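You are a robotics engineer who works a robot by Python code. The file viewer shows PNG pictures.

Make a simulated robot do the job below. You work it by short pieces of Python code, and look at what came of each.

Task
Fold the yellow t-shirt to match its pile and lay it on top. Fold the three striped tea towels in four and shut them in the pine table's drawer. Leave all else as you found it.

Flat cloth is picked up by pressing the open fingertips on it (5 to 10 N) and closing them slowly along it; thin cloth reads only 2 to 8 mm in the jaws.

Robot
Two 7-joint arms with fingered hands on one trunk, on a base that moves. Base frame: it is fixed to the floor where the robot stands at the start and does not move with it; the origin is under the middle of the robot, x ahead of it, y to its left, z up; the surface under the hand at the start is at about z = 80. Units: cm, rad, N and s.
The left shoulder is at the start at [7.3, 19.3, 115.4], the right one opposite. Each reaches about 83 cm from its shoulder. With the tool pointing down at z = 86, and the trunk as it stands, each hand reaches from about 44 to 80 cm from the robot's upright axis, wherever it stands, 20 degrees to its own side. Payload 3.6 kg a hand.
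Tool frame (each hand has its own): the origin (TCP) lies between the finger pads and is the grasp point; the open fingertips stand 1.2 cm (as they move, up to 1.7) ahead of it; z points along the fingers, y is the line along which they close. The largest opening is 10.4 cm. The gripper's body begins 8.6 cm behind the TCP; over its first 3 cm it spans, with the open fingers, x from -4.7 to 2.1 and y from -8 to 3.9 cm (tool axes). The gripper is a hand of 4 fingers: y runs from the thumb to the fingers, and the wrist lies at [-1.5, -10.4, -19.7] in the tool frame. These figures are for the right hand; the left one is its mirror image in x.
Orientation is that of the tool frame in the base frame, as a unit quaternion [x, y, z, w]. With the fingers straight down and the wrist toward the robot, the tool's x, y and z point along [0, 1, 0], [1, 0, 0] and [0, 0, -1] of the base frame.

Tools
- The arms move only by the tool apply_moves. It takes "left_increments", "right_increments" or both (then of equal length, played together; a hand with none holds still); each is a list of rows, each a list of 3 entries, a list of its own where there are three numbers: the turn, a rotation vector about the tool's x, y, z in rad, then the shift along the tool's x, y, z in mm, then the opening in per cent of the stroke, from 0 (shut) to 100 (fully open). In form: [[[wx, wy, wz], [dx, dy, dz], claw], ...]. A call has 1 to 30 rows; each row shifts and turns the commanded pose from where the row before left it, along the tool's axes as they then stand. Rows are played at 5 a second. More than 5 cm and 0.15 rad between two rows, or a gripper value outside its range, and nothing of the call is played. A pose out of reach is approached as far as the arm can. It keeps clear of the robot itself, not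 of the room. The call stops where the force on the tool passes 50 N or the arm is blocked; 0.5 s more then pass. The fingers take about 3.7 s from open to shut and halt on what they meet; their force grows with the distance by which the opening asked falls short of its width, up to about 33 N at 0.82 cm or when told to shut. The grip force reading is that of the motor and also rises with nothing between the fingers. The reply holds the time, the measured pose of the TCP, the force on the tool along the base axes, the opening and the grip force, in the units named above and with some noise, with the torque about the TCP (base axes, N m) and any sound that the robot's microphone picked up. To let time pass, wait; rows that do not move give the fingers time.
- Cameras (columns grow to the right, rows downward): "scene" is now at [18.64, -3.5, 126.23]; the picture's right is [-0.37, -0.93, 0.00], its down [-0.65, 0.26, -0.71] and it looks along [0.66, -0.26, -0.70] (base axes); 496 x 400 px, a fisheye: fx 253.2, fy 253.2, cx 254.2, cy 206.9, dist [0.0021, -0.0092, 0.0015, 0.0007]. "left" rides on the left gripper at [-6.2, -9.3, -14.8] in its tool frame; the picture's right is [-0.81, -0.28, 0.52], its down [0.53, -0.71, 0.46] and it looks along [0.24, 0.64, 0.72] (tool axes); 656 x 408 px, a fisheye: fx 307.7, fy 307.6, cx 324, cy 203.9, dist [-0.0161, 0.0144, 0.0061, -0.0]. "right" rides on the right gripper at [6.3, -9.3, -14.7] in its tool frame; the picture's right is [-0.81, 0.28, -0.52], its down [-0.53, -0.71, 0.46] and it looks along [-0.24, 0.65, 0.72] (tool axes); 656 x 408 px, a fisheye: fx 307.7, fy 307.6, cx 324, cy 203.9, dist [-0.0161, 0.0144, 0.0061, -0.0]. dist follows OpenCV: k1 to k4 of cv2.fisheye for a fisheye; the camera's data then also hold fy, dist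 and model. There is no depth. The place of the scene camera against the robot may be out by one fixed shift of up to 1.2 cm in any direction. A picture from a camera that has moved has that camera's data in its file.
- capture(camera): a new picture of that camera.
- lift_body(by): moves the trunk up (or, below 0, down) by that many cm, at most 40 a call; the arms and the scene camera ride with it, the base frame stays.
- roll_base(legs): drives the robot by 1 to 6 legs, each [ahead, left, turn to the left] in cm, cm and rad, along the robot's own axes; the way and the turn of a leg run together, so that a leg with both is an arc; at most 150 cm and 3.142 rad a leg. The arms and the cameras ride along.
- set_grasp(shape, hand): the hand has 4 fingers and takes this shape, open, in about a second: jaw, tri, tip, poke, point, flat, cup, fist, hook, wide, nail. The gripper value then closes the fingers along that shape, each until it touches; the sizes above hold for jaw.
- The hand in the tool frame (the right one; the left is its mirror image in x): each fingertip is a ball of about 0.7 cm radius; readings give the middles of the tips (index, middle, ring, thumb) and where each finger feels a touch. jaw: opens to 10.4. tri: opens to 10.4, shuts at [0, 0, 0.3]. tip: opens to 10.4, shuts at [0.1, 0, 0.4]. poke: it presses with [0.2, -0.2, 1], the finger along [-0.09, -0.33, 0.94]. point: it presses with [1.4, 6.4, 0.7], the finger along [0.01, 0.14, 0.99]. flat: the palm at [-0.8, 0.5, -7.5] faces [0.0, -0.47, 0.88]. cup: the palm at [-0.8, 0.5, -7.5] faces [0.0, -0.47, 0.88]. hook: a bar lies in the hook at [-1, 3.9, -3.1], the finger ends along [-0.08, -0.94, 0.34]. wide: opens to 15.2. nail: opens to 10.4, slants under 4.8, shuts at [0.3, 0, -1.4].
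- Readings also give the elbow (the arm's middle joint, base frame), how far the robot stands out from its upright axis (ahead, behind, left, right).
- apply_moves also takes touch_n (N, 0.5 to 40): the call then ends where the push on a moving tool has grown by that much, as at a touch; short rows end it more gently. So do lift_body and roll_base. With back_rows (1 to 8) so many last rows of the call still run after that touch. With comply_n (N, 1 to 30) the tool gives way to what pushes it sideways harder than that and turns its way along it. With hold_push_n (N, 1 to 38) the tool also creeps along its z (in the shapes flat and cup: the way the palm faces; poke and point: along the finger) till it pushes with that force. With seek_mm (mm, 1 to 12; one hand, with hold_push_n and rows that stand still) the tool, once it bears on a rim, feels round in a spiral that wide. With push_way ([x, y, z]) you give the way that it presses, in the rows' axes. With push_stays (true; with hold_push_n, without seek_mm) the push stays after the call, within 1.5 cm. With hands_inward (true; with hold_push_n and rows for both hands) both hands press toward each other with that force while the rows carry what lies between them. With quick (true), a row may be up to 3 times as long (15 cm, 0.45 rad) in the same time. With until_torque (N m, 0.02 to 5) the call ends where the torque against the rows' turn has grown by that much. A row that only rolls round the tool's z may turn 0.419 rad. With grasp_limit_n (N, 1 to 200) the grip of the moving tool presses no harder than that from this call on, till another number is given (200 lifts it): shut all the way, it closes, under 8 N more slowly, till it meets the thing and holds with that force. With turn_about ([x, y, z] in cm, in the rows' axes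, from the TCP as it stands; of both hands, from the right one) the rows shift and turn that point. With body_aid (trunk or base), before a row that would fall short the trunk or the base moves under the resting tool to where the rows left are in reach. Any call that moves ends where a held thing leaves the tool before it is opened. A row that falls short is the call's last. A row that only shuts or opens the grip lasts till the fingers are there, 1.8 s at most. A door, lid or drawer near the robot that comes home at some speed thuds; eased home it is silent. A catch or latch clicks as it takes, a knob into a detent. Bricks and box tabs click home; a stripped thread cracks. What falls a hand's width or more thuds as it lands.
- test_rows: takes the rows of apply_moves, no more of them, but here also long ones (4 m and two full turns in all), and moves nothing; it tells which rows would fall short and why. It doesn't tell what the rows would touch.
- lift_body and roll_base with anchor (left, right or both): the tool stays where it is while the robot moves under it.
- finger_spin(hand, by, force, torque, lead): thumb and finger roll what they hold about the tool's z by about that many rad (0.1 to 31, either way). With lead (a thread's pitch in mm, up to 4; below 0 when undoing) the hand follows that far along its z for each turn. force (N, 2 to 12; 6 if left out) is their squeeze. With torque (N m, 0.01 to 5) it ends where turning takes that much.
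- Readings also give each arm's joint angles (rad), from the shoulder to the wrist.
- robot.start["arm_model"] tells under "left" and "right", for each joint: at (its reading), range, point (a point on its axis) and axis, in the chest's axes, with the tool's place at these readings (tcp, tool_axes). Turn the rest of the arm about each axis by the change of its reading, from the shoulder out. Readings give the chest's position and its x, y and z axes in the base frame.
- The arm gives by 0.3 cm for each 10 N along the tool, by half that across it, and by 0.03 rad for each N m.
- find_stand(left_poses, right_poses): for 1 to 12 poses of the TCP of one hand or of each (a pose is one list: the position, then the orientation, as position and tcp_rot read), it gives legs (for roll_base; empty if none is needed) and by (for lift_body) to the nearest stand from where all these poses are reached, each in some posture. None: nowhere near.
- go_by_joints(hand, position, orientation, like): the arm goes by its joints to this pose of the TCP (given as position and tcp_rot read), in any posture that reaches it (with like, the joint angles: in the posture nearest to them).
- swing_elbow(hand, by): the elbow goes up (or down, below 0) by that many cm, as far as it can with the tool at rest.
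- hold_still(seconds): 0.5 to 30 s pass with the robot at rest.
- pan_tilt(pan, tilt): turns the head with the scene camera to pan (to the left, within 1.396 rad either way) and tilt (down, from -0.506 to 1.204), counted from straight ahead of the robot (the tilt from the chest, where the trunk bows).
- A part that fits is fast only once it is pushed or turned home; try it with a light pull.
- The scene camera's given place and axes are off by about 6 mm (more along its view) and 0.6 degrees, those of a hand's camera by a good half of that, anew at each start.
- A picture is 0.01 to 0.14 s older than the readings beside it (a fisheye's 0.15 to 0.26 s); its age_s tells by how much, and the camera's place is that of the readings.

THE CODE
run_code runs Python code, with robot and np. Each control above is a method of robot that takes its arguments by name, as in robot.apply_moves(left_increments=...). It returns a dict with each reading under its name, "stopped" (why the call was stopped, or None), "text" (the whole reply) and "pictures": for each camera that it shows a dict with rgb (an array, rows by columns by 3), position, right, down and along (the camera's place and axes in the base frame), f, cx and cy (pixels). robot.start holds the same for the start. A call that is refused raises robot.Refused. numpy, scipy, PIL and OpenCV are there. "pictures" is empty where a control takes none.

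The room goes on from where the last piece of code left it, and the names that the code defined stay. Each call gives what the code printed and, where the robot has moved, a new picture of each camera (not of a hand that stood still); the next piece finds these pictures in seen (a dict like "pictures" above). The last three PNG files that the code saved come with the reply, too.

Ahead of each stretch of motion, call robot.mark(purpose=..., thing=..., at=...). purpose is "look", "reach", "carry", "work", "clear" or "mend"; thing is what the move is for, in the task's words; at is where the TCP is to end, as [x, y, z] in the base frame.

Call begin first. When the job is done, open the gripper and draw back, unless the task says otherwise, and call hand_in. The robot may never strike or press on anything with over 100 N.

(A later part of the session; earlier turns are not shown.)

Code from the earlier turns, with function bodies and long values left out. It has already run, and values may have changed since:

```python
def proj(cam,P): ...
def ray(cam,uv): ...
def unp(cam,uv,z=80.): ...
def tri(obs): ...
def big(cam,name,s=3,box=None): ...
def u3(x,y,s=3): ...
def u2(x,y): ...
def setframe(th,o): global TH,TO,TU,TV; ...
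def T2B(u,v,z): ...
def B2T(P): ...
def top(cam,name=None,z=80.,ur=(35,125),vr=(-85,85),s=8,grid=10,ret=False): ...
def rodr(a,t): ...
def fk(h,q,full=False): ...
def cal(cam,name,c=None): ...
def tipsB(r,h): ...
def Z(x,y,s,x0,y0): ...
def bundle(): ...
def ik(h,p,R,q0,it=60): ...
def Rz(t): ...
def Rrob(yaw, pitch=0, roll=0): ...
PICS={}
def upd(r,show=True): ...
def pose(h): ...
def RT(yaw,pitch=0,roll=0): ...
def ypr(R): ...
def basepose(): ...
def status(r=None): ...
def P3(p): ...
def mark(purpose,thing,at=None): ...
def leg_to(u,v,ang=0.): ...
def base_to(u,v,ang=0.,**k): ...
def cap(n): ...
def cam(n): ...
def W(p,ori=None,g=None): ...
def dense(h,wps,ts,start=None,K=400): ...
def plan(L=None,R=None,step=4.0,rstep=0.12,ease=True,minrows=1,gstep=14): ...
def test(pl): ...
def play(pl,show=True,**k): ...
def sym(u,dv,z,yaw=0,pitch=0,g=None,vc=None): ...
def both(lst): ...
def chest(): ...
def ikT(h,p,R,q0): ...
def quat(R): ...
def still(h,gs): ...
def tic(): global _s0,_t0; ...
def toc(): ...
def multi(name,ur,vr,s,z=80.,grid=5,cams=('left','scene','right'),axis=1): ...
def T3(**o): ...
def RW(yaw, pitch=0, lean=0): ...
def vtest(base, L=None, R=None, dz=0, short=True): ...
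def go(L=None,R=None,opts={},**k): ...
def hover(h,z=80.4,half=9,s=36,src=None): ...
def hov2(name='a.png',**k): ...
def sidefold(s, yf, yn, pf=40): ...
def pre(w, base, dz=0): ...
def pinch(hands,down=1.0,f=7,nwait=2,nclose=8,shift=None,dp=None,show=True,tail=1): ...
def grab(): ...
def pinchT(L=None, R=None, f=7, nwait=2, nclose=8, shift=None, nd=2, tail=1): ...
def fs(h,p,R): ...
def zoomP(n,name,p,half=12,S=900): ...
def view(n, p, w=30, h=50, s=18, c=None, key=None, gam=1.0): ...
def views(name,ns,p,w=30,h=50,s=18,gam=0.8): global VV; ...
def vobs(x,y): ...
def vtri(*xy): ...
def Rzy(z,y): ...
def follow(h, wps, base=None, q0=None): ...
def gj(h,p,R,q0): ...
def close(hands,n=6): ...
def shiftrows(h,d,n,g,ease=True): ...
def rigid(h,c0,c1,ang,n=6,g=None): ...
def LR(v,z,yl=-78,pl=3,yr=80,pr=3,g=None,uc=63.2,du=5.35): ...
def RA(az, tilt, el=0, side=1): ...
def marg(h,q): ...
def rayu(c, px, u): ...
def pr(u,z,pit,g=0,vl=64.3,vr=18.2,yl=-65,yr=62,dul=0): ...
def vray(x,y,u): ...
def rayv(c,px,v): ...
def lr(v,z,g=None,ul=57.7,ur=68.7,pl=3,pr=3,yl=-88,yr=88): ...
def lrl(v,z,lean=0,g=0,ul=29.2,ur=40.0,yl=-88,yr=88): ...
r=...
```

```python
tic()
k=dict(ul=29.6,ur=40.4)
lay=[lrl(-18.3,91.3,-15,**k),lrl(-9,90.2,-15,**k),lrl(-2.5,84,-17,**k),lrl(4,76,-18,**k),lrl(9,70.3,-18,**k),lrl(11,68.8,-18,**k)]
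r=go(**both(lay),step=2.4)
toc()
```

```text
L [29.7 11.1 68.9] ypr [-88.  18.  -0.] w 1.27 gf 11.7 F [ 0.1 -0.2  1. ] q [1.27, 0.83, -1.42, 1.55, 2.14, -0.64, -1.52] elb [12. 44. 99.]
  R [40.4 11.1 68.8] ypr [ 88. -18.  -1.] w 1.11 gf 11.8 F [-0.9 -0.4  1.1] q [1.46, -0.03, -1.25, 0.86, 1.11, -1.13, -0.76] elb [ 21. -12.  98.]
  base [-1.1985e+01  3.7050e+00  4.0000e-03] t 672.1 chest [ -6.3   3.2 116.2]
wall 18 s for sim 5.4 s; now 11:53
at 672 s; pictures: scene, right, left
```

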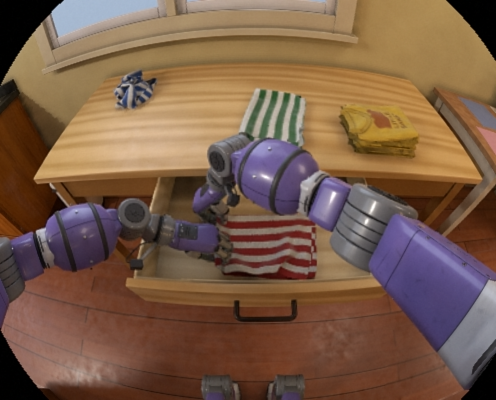

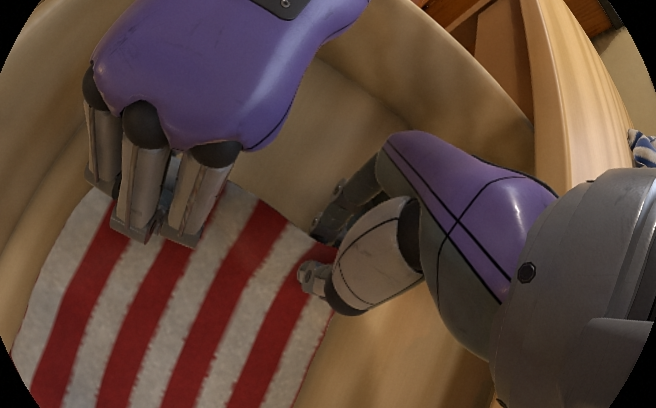

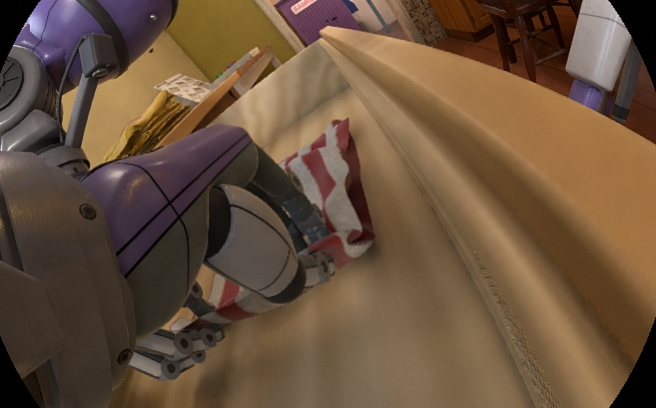

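```python
grab()
multi('a.png',(20,50),(-26,22),18,z=67.5,cams=('scene','right'),axis=0)
views('b.png',['left','scene','right'],(34,-8,68),w=28,h=28,s=22)
```

```text
at 672 s; pictures: a.png, b.png
```

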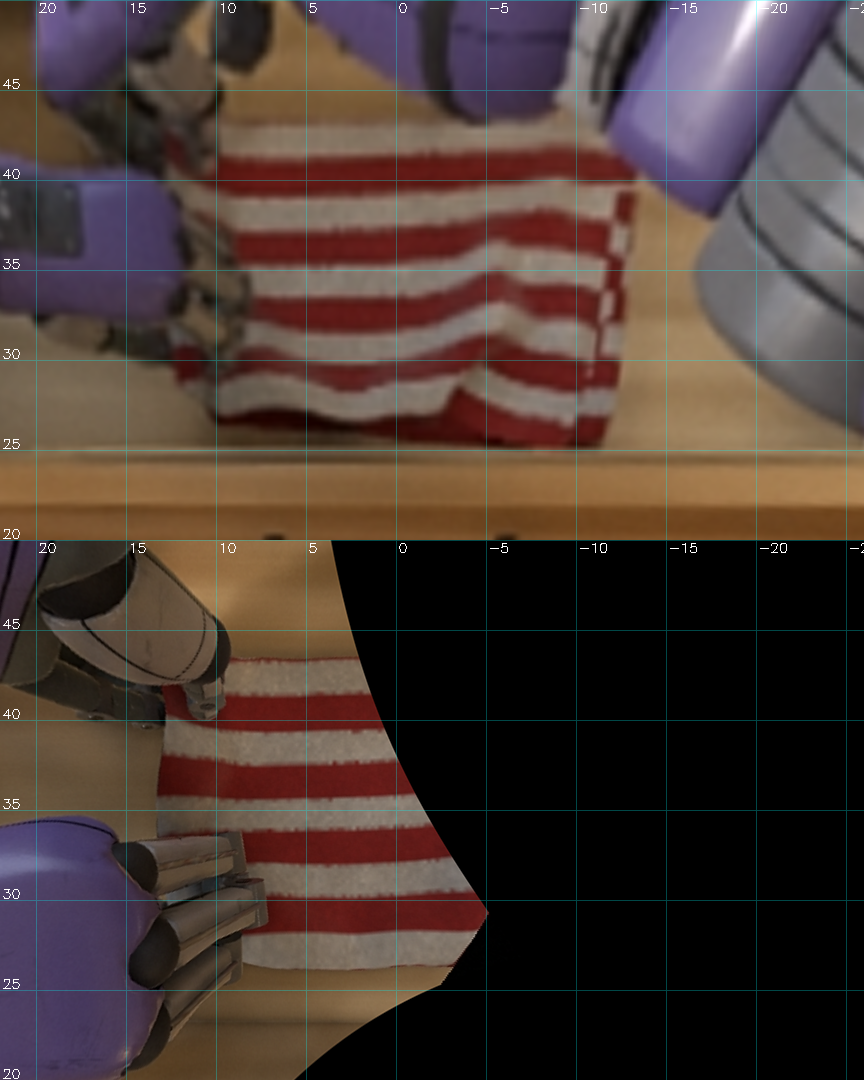

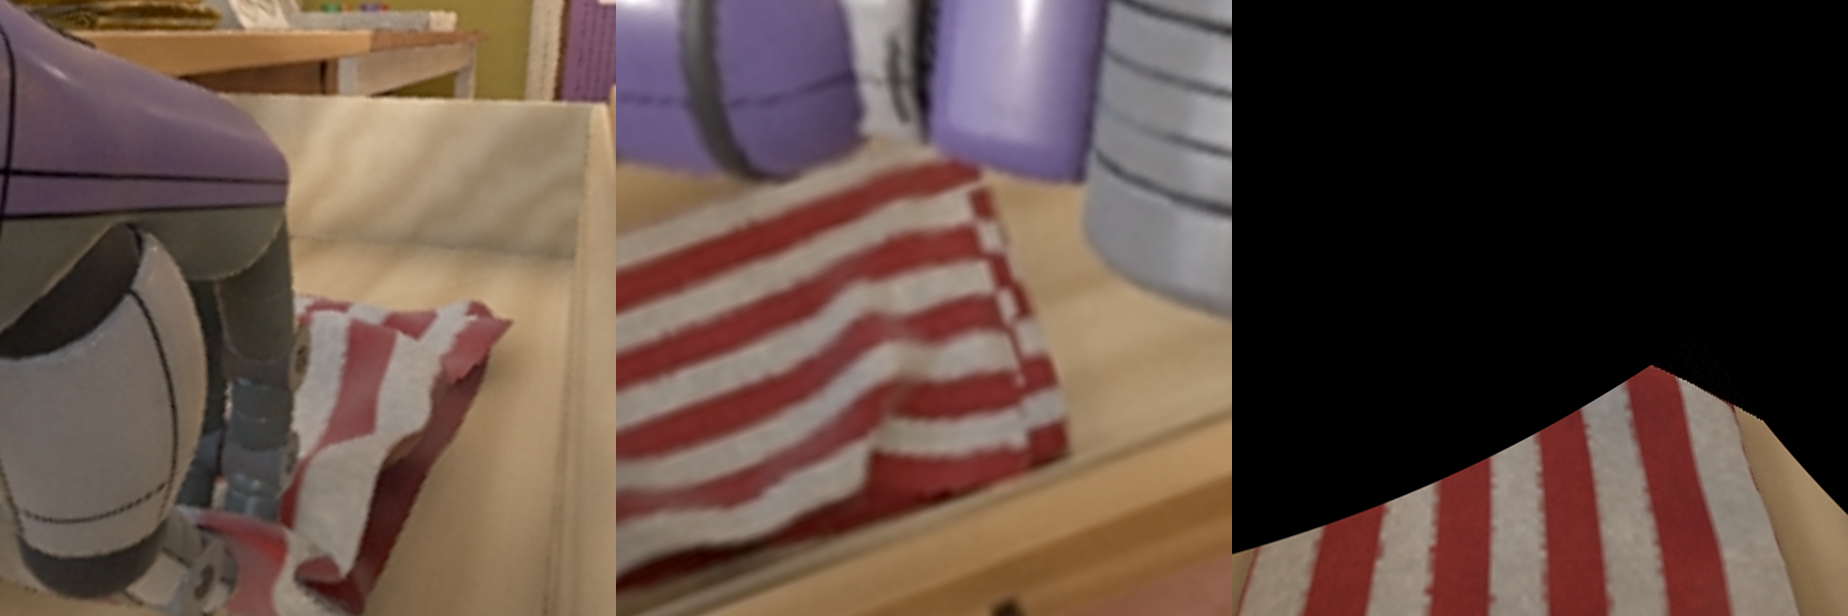

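```python
tic()
mark('clear','red striped tea towel: let go in the drawer',(40,13,88))
k=dict(ul=29.6,ur=40.4)
r=go(**both([lrl(11.3,68.9,-17,16,**k),lrl(12.8,69.3,-14,27,**k),lrl(15.5,70.6,-10,30,**k),lrl(16,77,-4,32,**k),lrl(14,88,0,34,**k)]),step=2.4,gstep=8)
toc()
```

```text
L [29.6 14.  88. ] ypr [-88.   0.   0.] w 3.43 gf 0.0 F [-0.   0.1 -0.1] q [1.82, 1.03, -1.51, 2.05, 1.75, -0.93, -0.66] elb [ 13.  48. 111.]
  R [40.4 14.  88. ] ypr [88. -1.  0.] w 3.42 gf 0.0 F [-1.  -0.6  0.2] q [1.7, 0.2, -1.23, 1.34, 1.46, -1.16, -0.54] elb [ 25. -20. 105.]
  base [-1.1985e+01  3.7050e+00  4.0000e-03] t 675.3 chest [ -6.3   3.2 116.2]
wall 7 s for sim 3.2 s; now 11:53
at 675 s; pictures: scene, right, left
```

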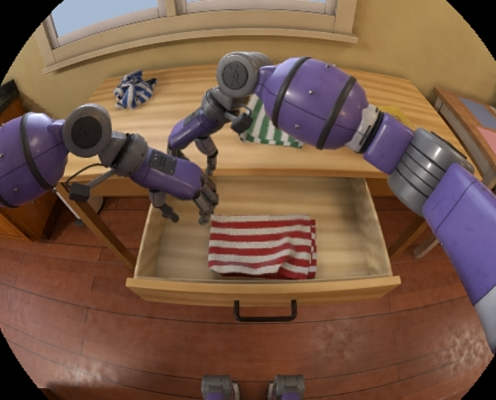

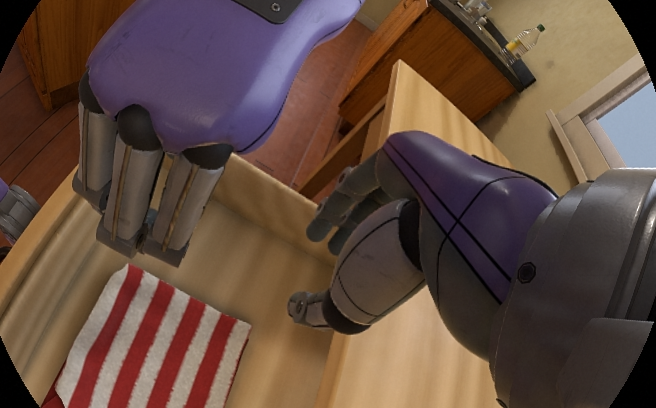

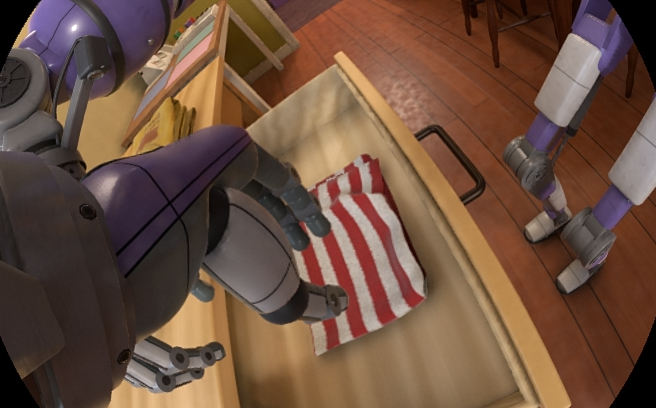

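```python
grab()
multi('a.png',(20,50),(-22,22),20,z=67.5,cams=('scene','right'),axis=1)
views('b.png',['left','scene','right'],(34,0,68),w=34,h=28,s=18)
```

```text
at 675 s; pictures: a.png, b.png
```

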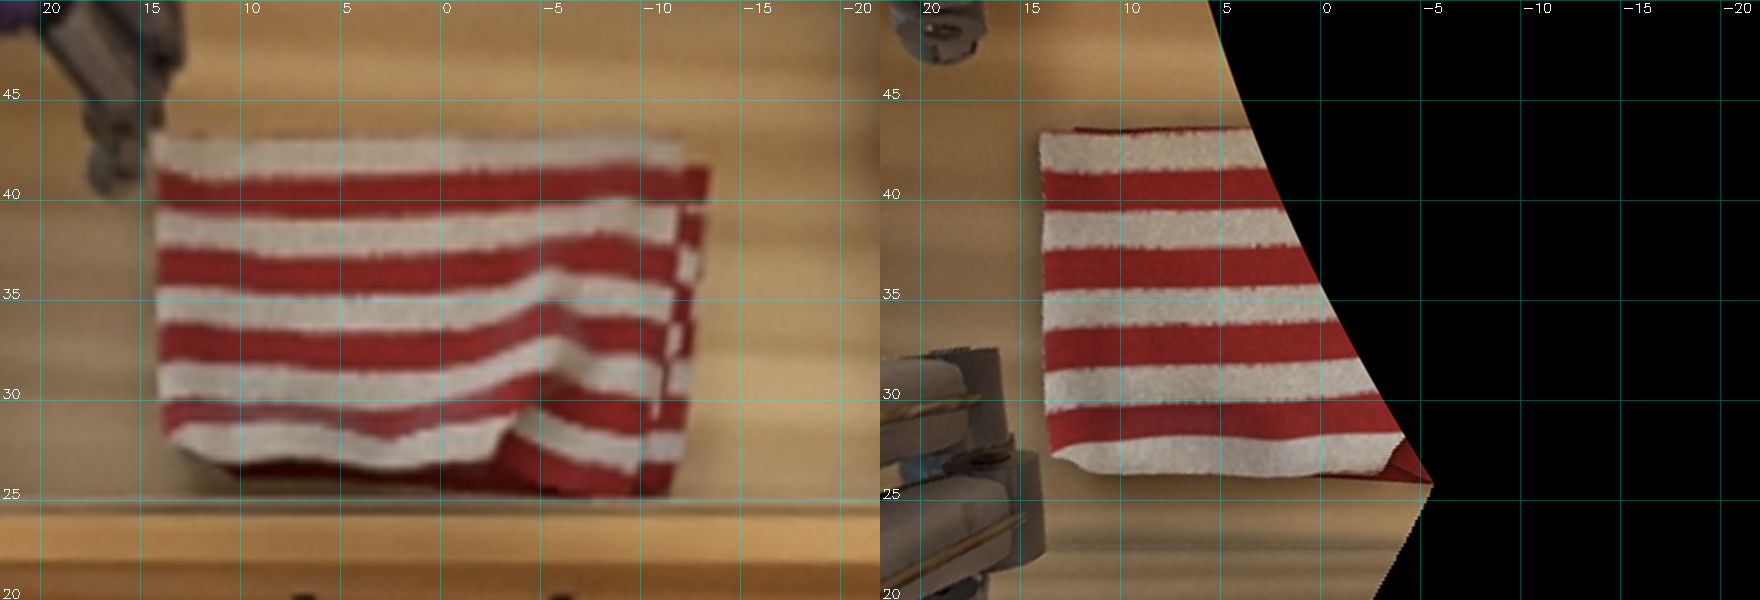

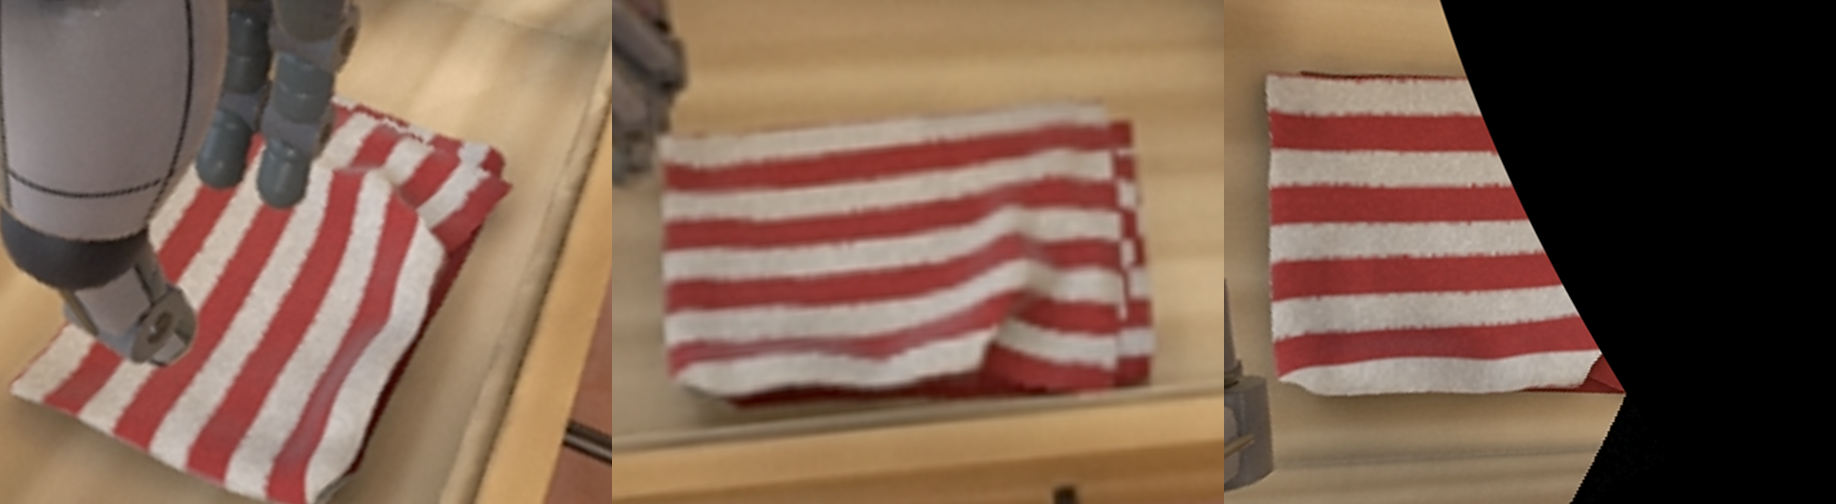

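```python
views('b.png',['left','scene','right'],(34,0,68),w=34,h=28,s=18)
print('far-left corner'); vtri((10,386),(659,141),(1266,74))
print('near-left top'); vtri((305,500),(668,368),(1277,375))
print('ridge'); vtri((378,172),(1022,262))
print('ridge near'); vtri((443,246),(992,345),(1600,352))
print('top near corner'); vtri((512,183),(1113,383))
big(PICS['left'],'a.png',6,(290,140,450,370))
```

```text
far-left corner
[43.1 14.  68.2] [[2.6, 0.6], [1.2, -1.6], [-0.6, -1.6]]
near-left top
[27.8 13.2 69.8] [[-0.0, 0.8], [1.2, -0.0], [0.2, -2.0]]
ridge
[31.9 -5.4 70. ] [[0.9, -0.1], [0.1, -0.5]]
ridge near
[27.9 -3.7 67.9] [[-3.7, 2.2], [1.5, 0.8], [-2.4, -4.8]]
top near corner
[25.1 -9.3 68.6] [[-0.0, 0.0], [-0.0, 0.0]]
at 675 s; pictures: b.png, a.png
```

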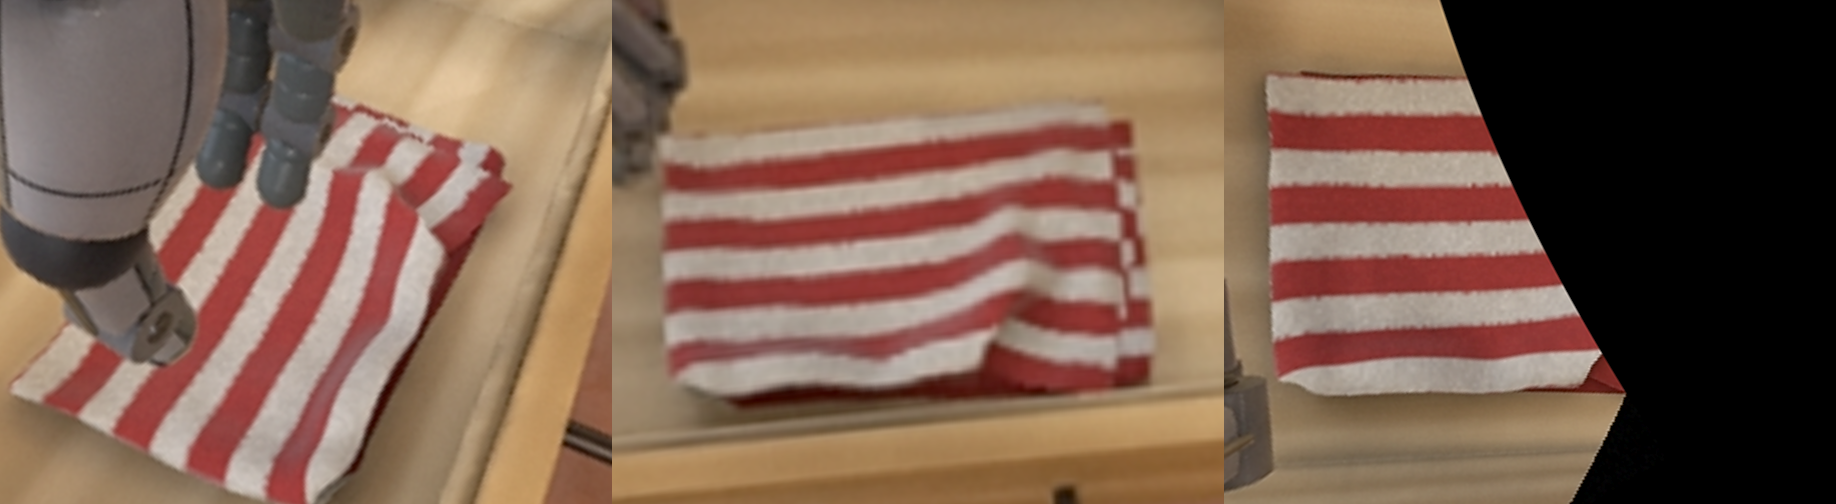

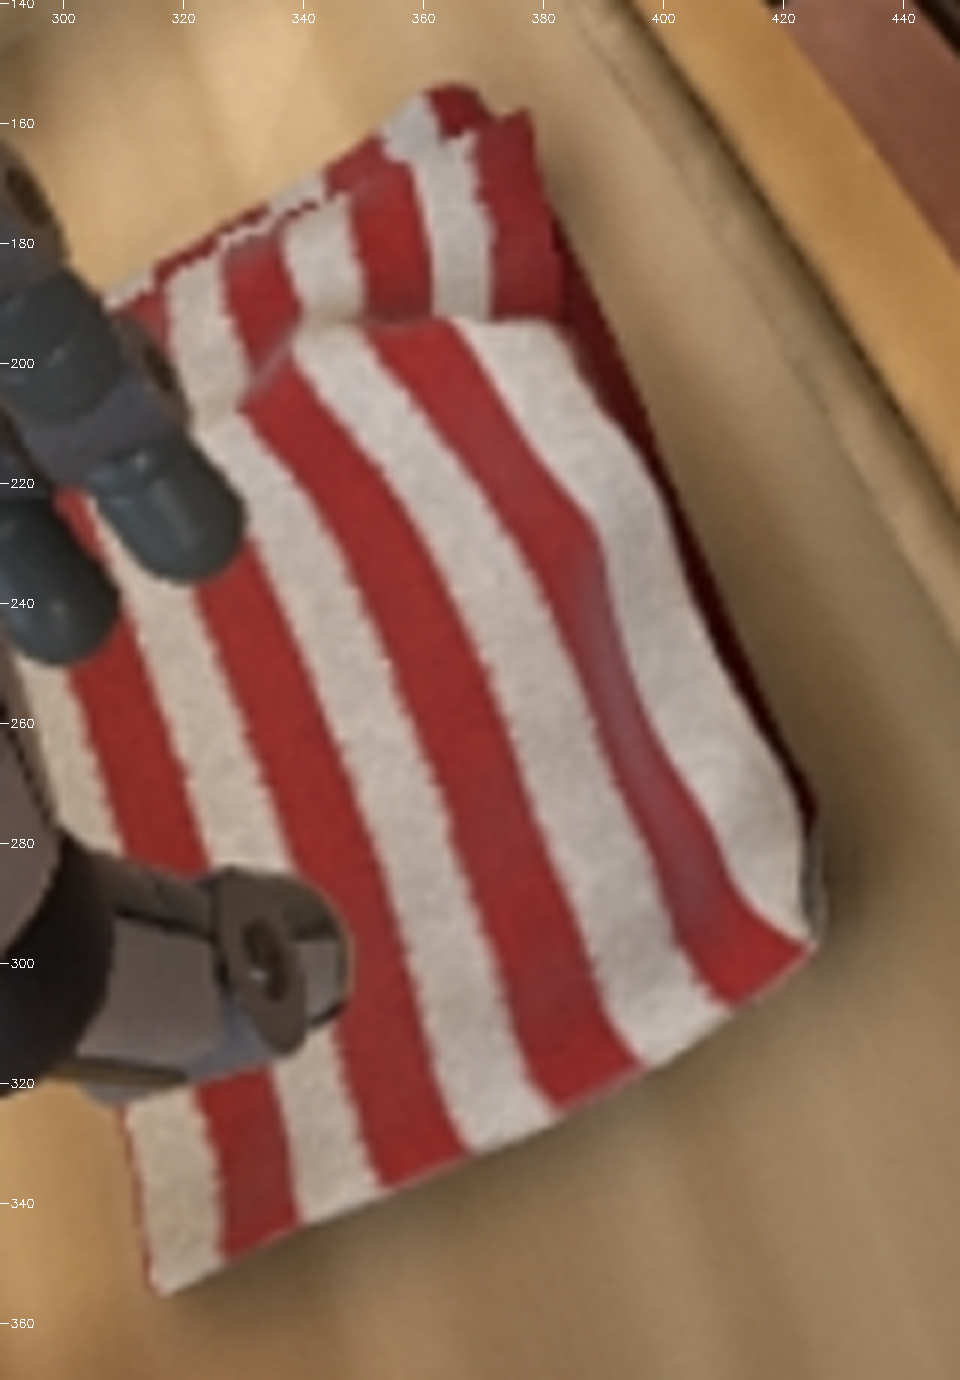

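```python
tic()
b=(26,52,0)
mark('reach','blue striped tea towel',(84,50,98))
Lp=pre(W((83,67,99),RT(-52,6),36),b); Rp=pre(W((83,36,99),RT(52,6),36),b)
r=go(L=[Lp],R=[Rp])
l1=leg_to(-3,50,0.); print(l1)
r=upd(robot.roll_base(legs=[l1,[29,2,0]]))
print(r['stopped'])
toc()
```

```text
L [45.  19.1 99. ] ypr [-52.   6.  -0.] w 3.58 gf 0.0 F [-0.4  0.1  0.3] q [2.05, 0.98, -1.45, 1.71, 1.71, -0.93, -0.21] elb [ 15.  47. 115.]
  R [ 45.1 -12.2  98.9] ypr [52.  6.  0.] w 3.58 gf 0.1 F [-0.9 -0.3  0.3] q [1.72, 0.9, -0.98, 1.71, 1.53, -1.14, -0.21] elb [ 16. -39. 109.]
  base [-1.1985e+01  3.7050e+00  4.0000e-03] t 677.6 chest [ -6.2   3.2 116.1]
[9.07775078383939, 46.27687288705146, -0.0040000000000000036]
  L [83.  66.2 98.9] ypr [-52.   6.  -0.] w 3.64 gf 0.1 F [-0.4  0.1  0.2] q [2.05, 0.98, -1.45, 1.71, 1.71, -0.93, -0.21] elb [ 54.  94. 115.]
  R [82.7 35.1 98.9] ypr [52.  6.  0.] w 3.58 gf 0.0 F [-1.2 -0.7  0.3] q [1.72, 0.9, -0.98, 1.71, 1.53, -1.14, -0.21] elb [ 53.   9. 109.]
  base [ 2.5746e+01  5.1180e+01 -8.0000e-03] t 684.1 chest [ 31.6  51.  116.1]
None
wall 6 s for sim 8.8 s; now 11:55
at 684 s; pictures: scene, right, left
```

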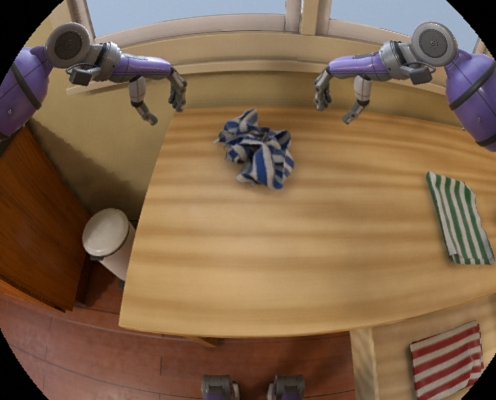

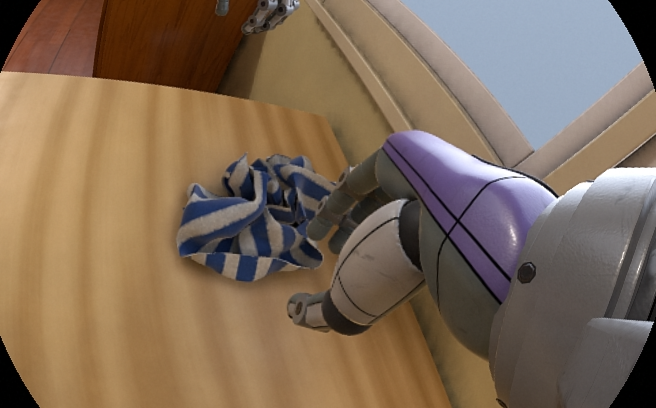

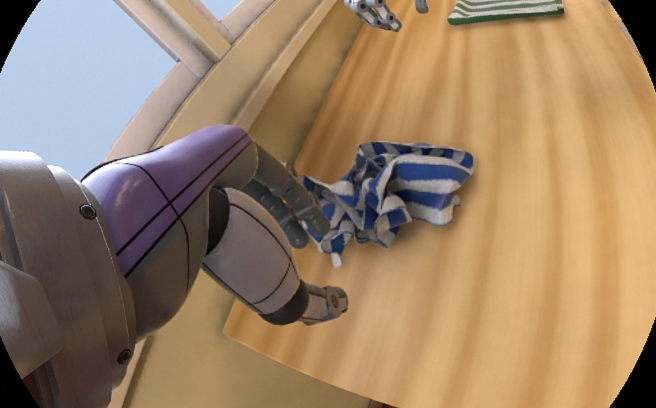

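```python
grab()
views('b.png',['left','scene','right'],(90,50,83),w=32,h=32,s=20)
multi('a.png',(74,108),(34,68),18,z=83,cams=('left','scene','right'))
```

```text
at 684 s; pictures: b.png, a.png
```

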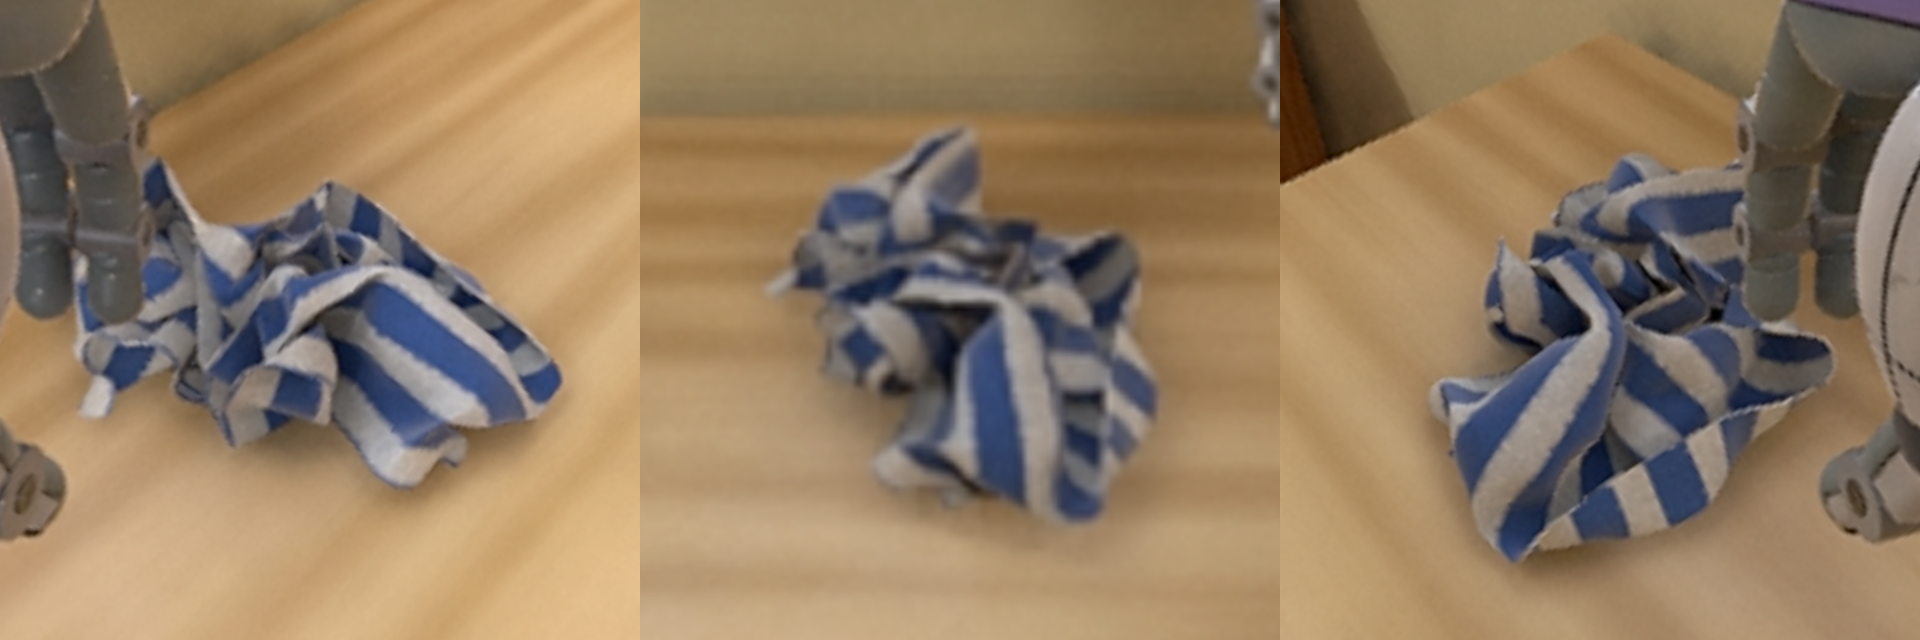

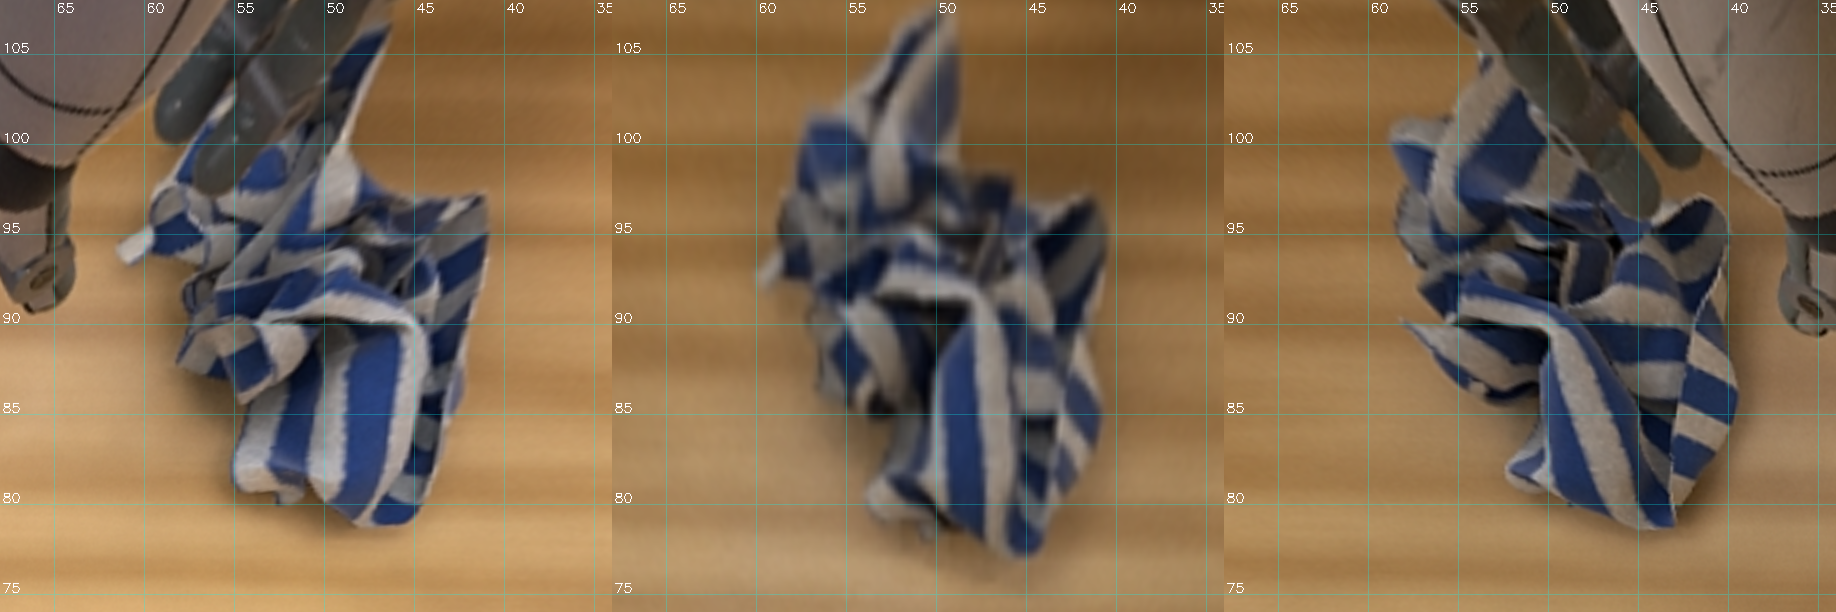

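```python
views('a.png',['left','scene','right'],(95,45,83),w=14,h=14,s=45,gam=0.7)
views('b.png',['left','scene','right'],(82,50,82),w=14,h=14,s=45,gam=0.7)
views('c.png',['left','scene','right'],(96,56,83),w=16,h=16,s=40,gam=0.7)
```

```text
at 684 s; pictures: a.png, b.png, c.png
```

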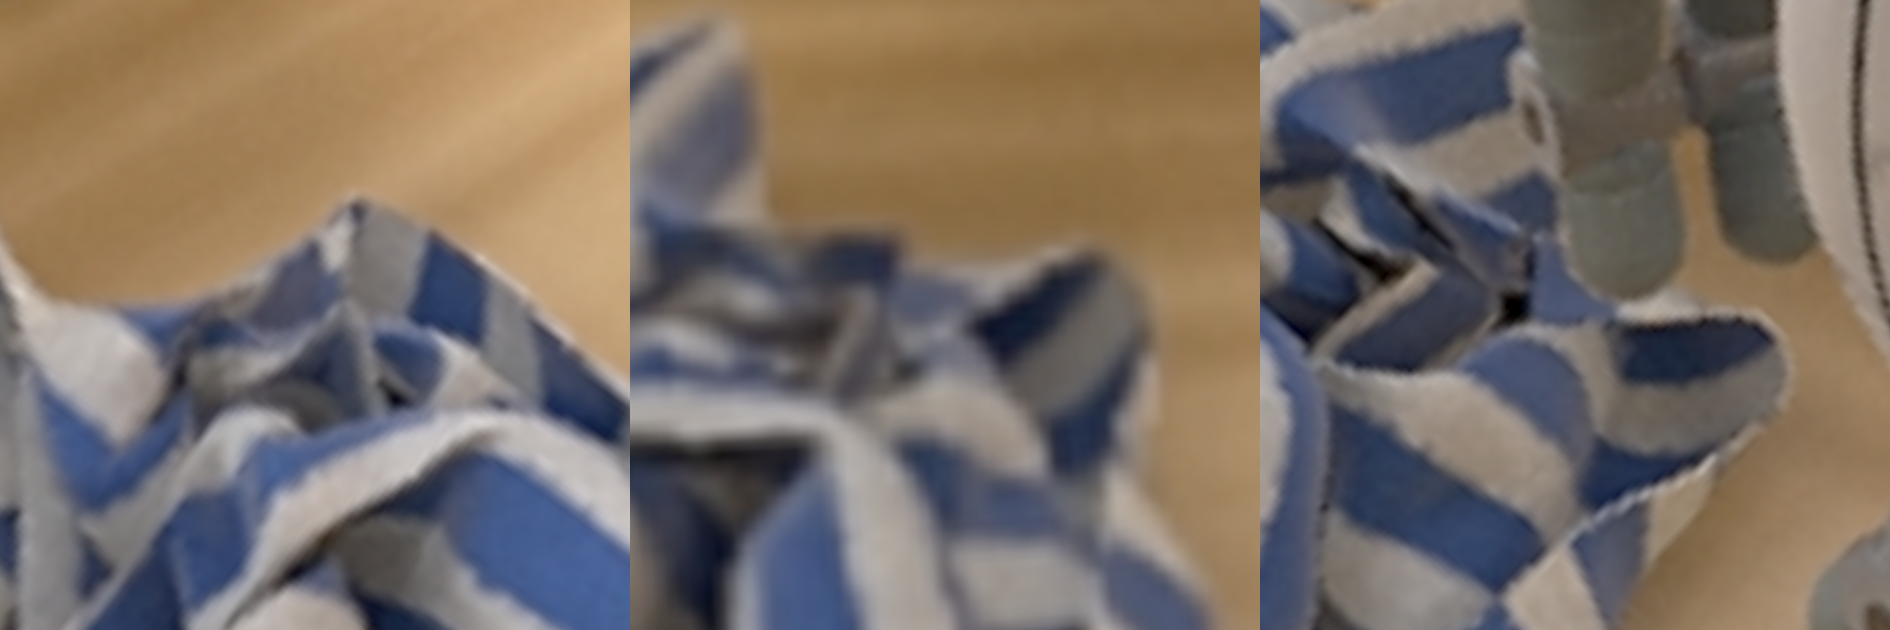

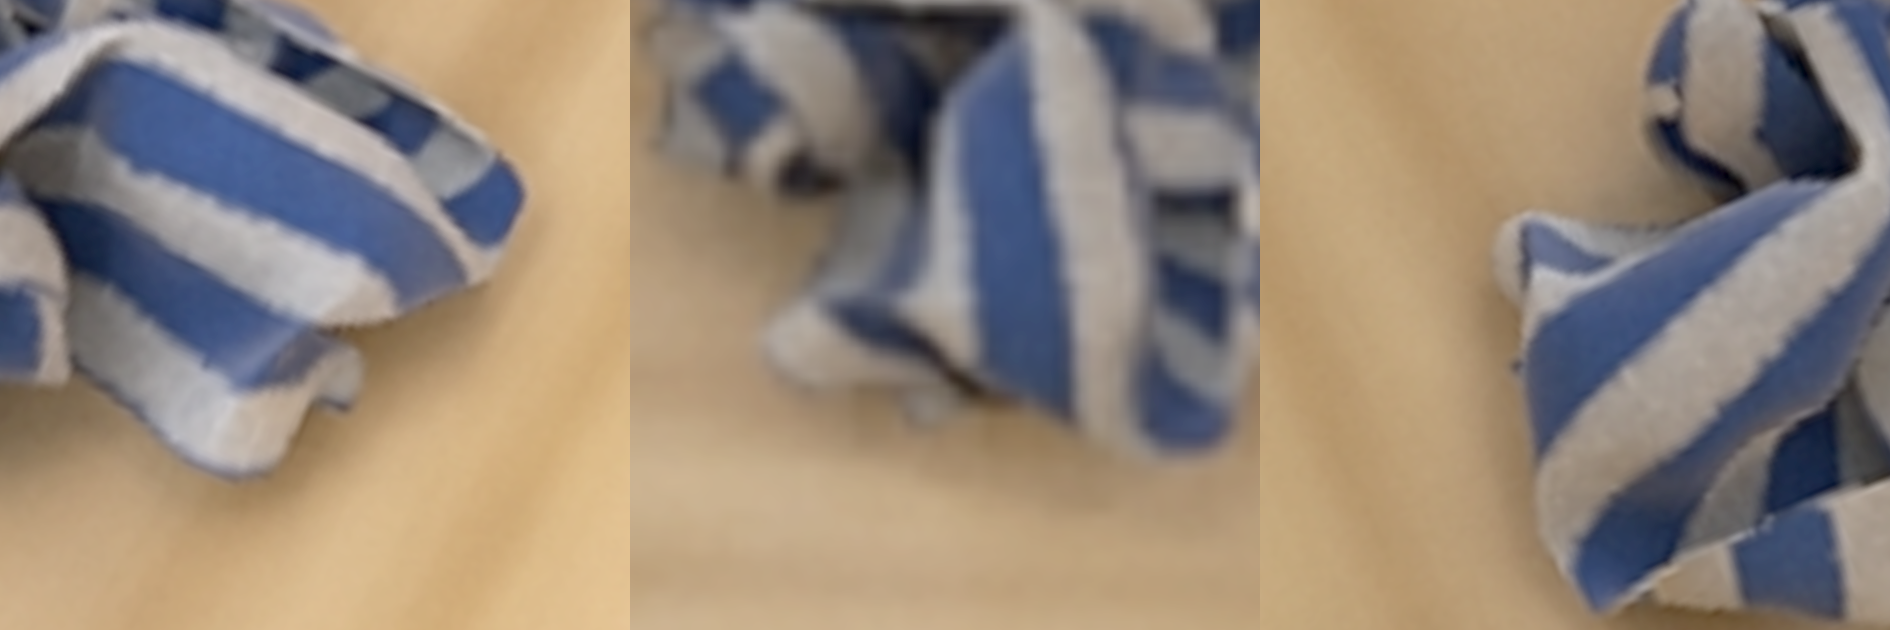

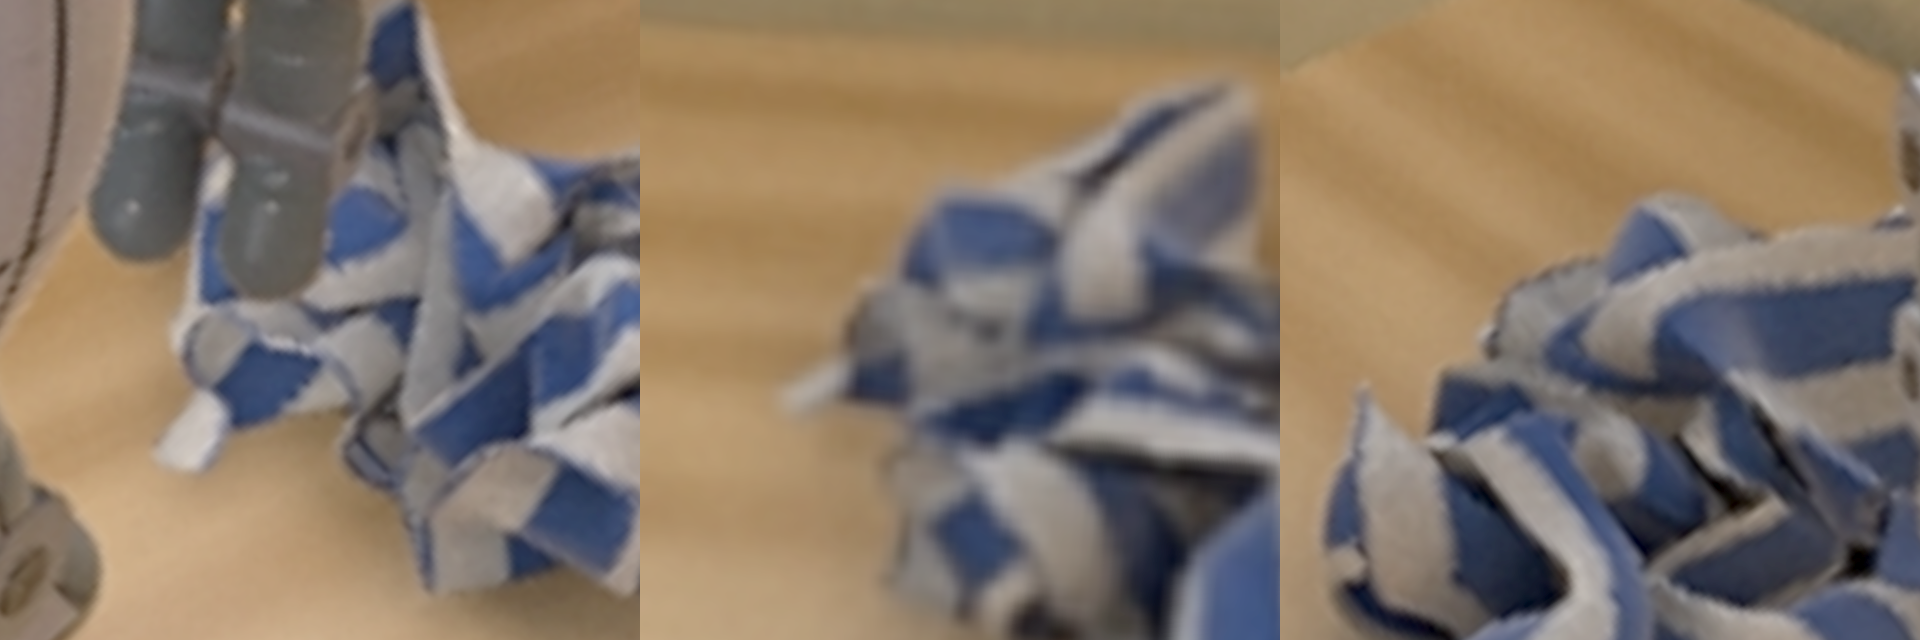

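```python
views('b.png',['left','scene','right'],(82,50,82),w=14,h=14,s=45,gam=0.7)
print('E tip'); vtri((348,408),(915,425),(1515,368))
print('E bulge'); vtri((245,476),(770,340))
print('E long edge inner'); vtri((72,355),(850,195))
print('short 2/3'); vtri((320,325),(975,385))
print('short 4/5'); vtri((470,285),(1080,420),(1545,470))
print('turn'); vtri((524,195),(1195,445),(1603,612))
views('c.png',['left','scene','right'],(96,56,83),w=16,h=16,s=40,gam=0.7)
print('T tip'); vtri((180,468),(790,405))
print('T root'); vtri((215,400),(850,372))
print('loop'); vtri((215,305),(890,288),(1560,265))
print('fin'); vtri((408,0),(1235,88))
```

```text
E tip
[80.8 50.7 79.8] [[0.5, 0.6], [0.1, -0.5], [-0.1, 0.2]]
E bulge
[81.7 54.  81.4] [[-0.7, -0.8], [-0.3, 0.5]]
E long edge inner
[87.2 52.3 80.4] [[-0.9, -1.0], [-0.4, 0.6]]
short 2/3
[82.2 49.1 79.9] [[1.9, 2.1], [0.8, -1.4]]
short 4/5
[79.6 47.1 81.3] [[-1.1, -0.1], [-0.1, -0.2], [-1.5, 0.5]]
turn
[79.4 44.1 80.8] [[0.6, 2.5], [2.1, -0.8], [-0.6, -2.0]]
T tip
[95.7 60.3 80.2] [[0.2, 0.2], [0.1, -0.1]]
T root
[96.5 58.8 80.8] [[0.9, 0.9], [0.3, -0.6]]
loop
[97.  58.1 83.2] [[3.5, 0.3], [-0.9, -0.4], [2.3, 0.1]]
fin
[102.1  49.5  86.4] [[0.4, 0.3], [0.1, -0.3]]
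at 684 s; pictures: b.png, c.png
```

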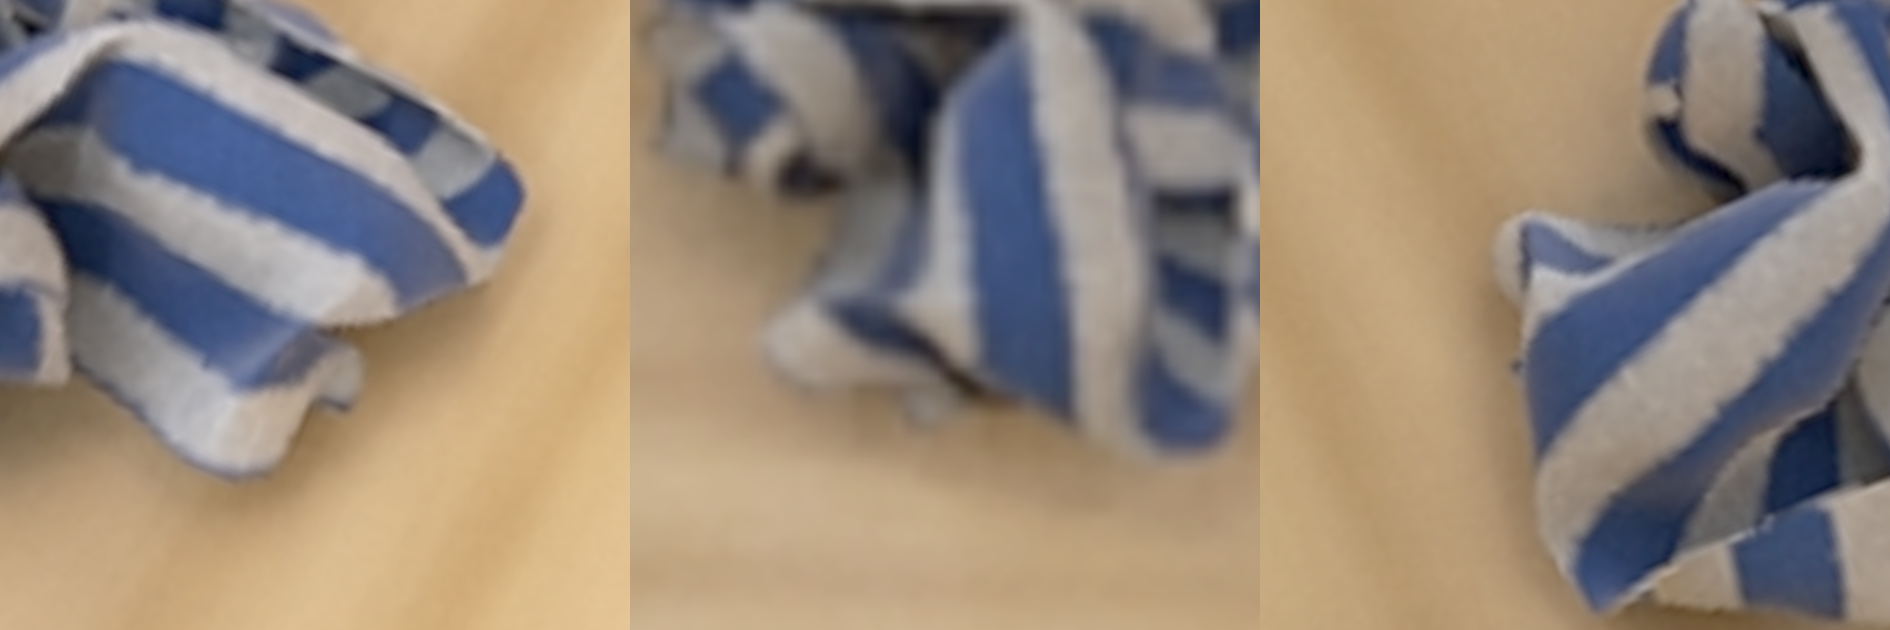

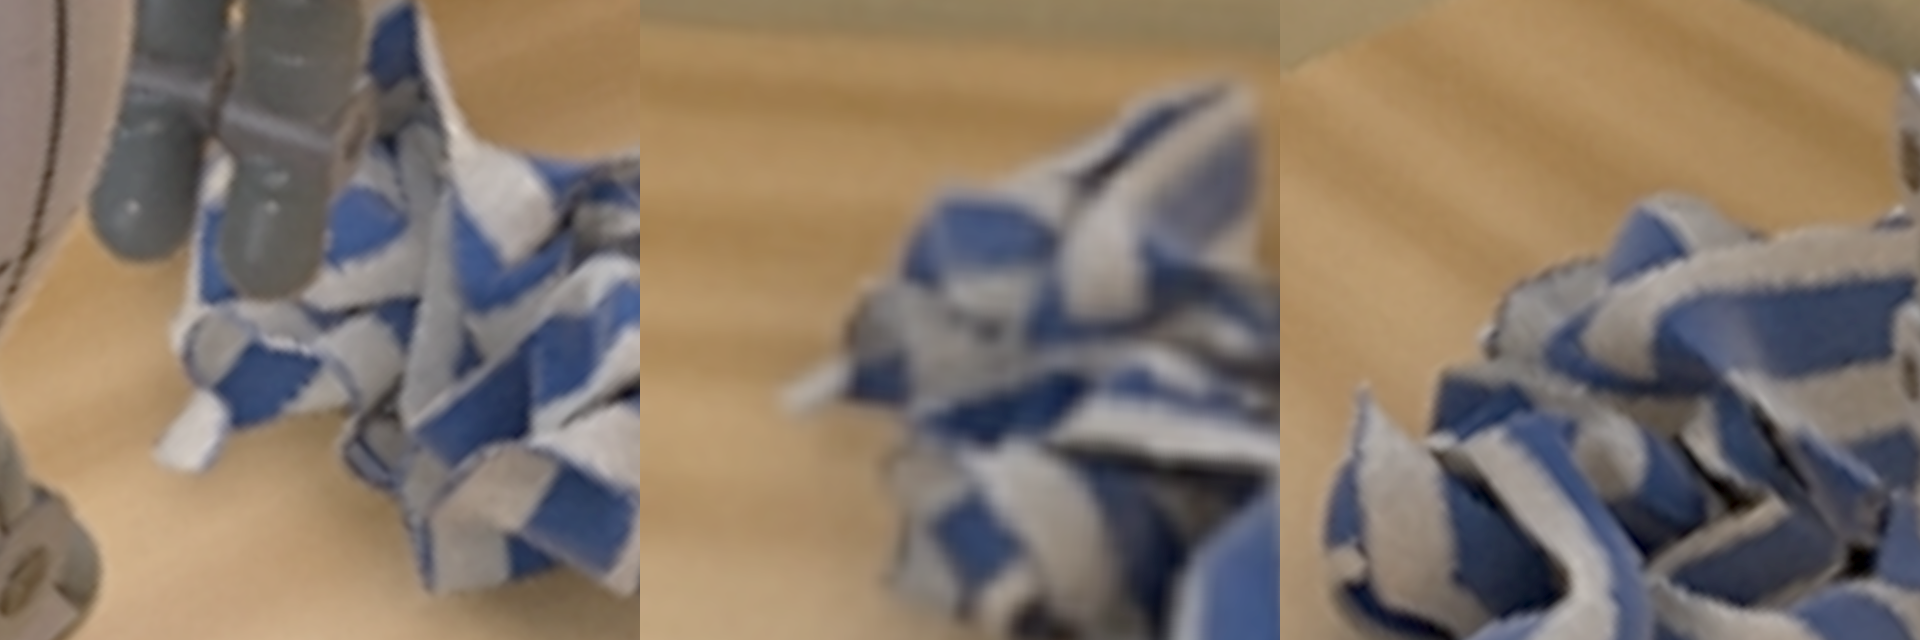

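```python
b=(30,51.2,0)
for yaw in (-30,-60,-85):
    print(yaw,vtest(b,L=[W((96,60,88),RT(yaw,4),40),W((96.3,59.3,81),RT(yaw,4),40)],R=[W((82,53,88),RT(10,4),32),W((81.6,53,81),RT(0,4),32)])[:300])
```

```text
-30 every row is in reach
-60 every row is in reach
-85 left hand would fall short: row 2 (row 2: the arm is stretched; short by 2.2 cm and 0.0 rad; the last pose is in reach with the trunk moved by -5.0 cm; with body_aid the robot looks for a place from which the rows are in reach)
at 684 s; pictures: scene
```

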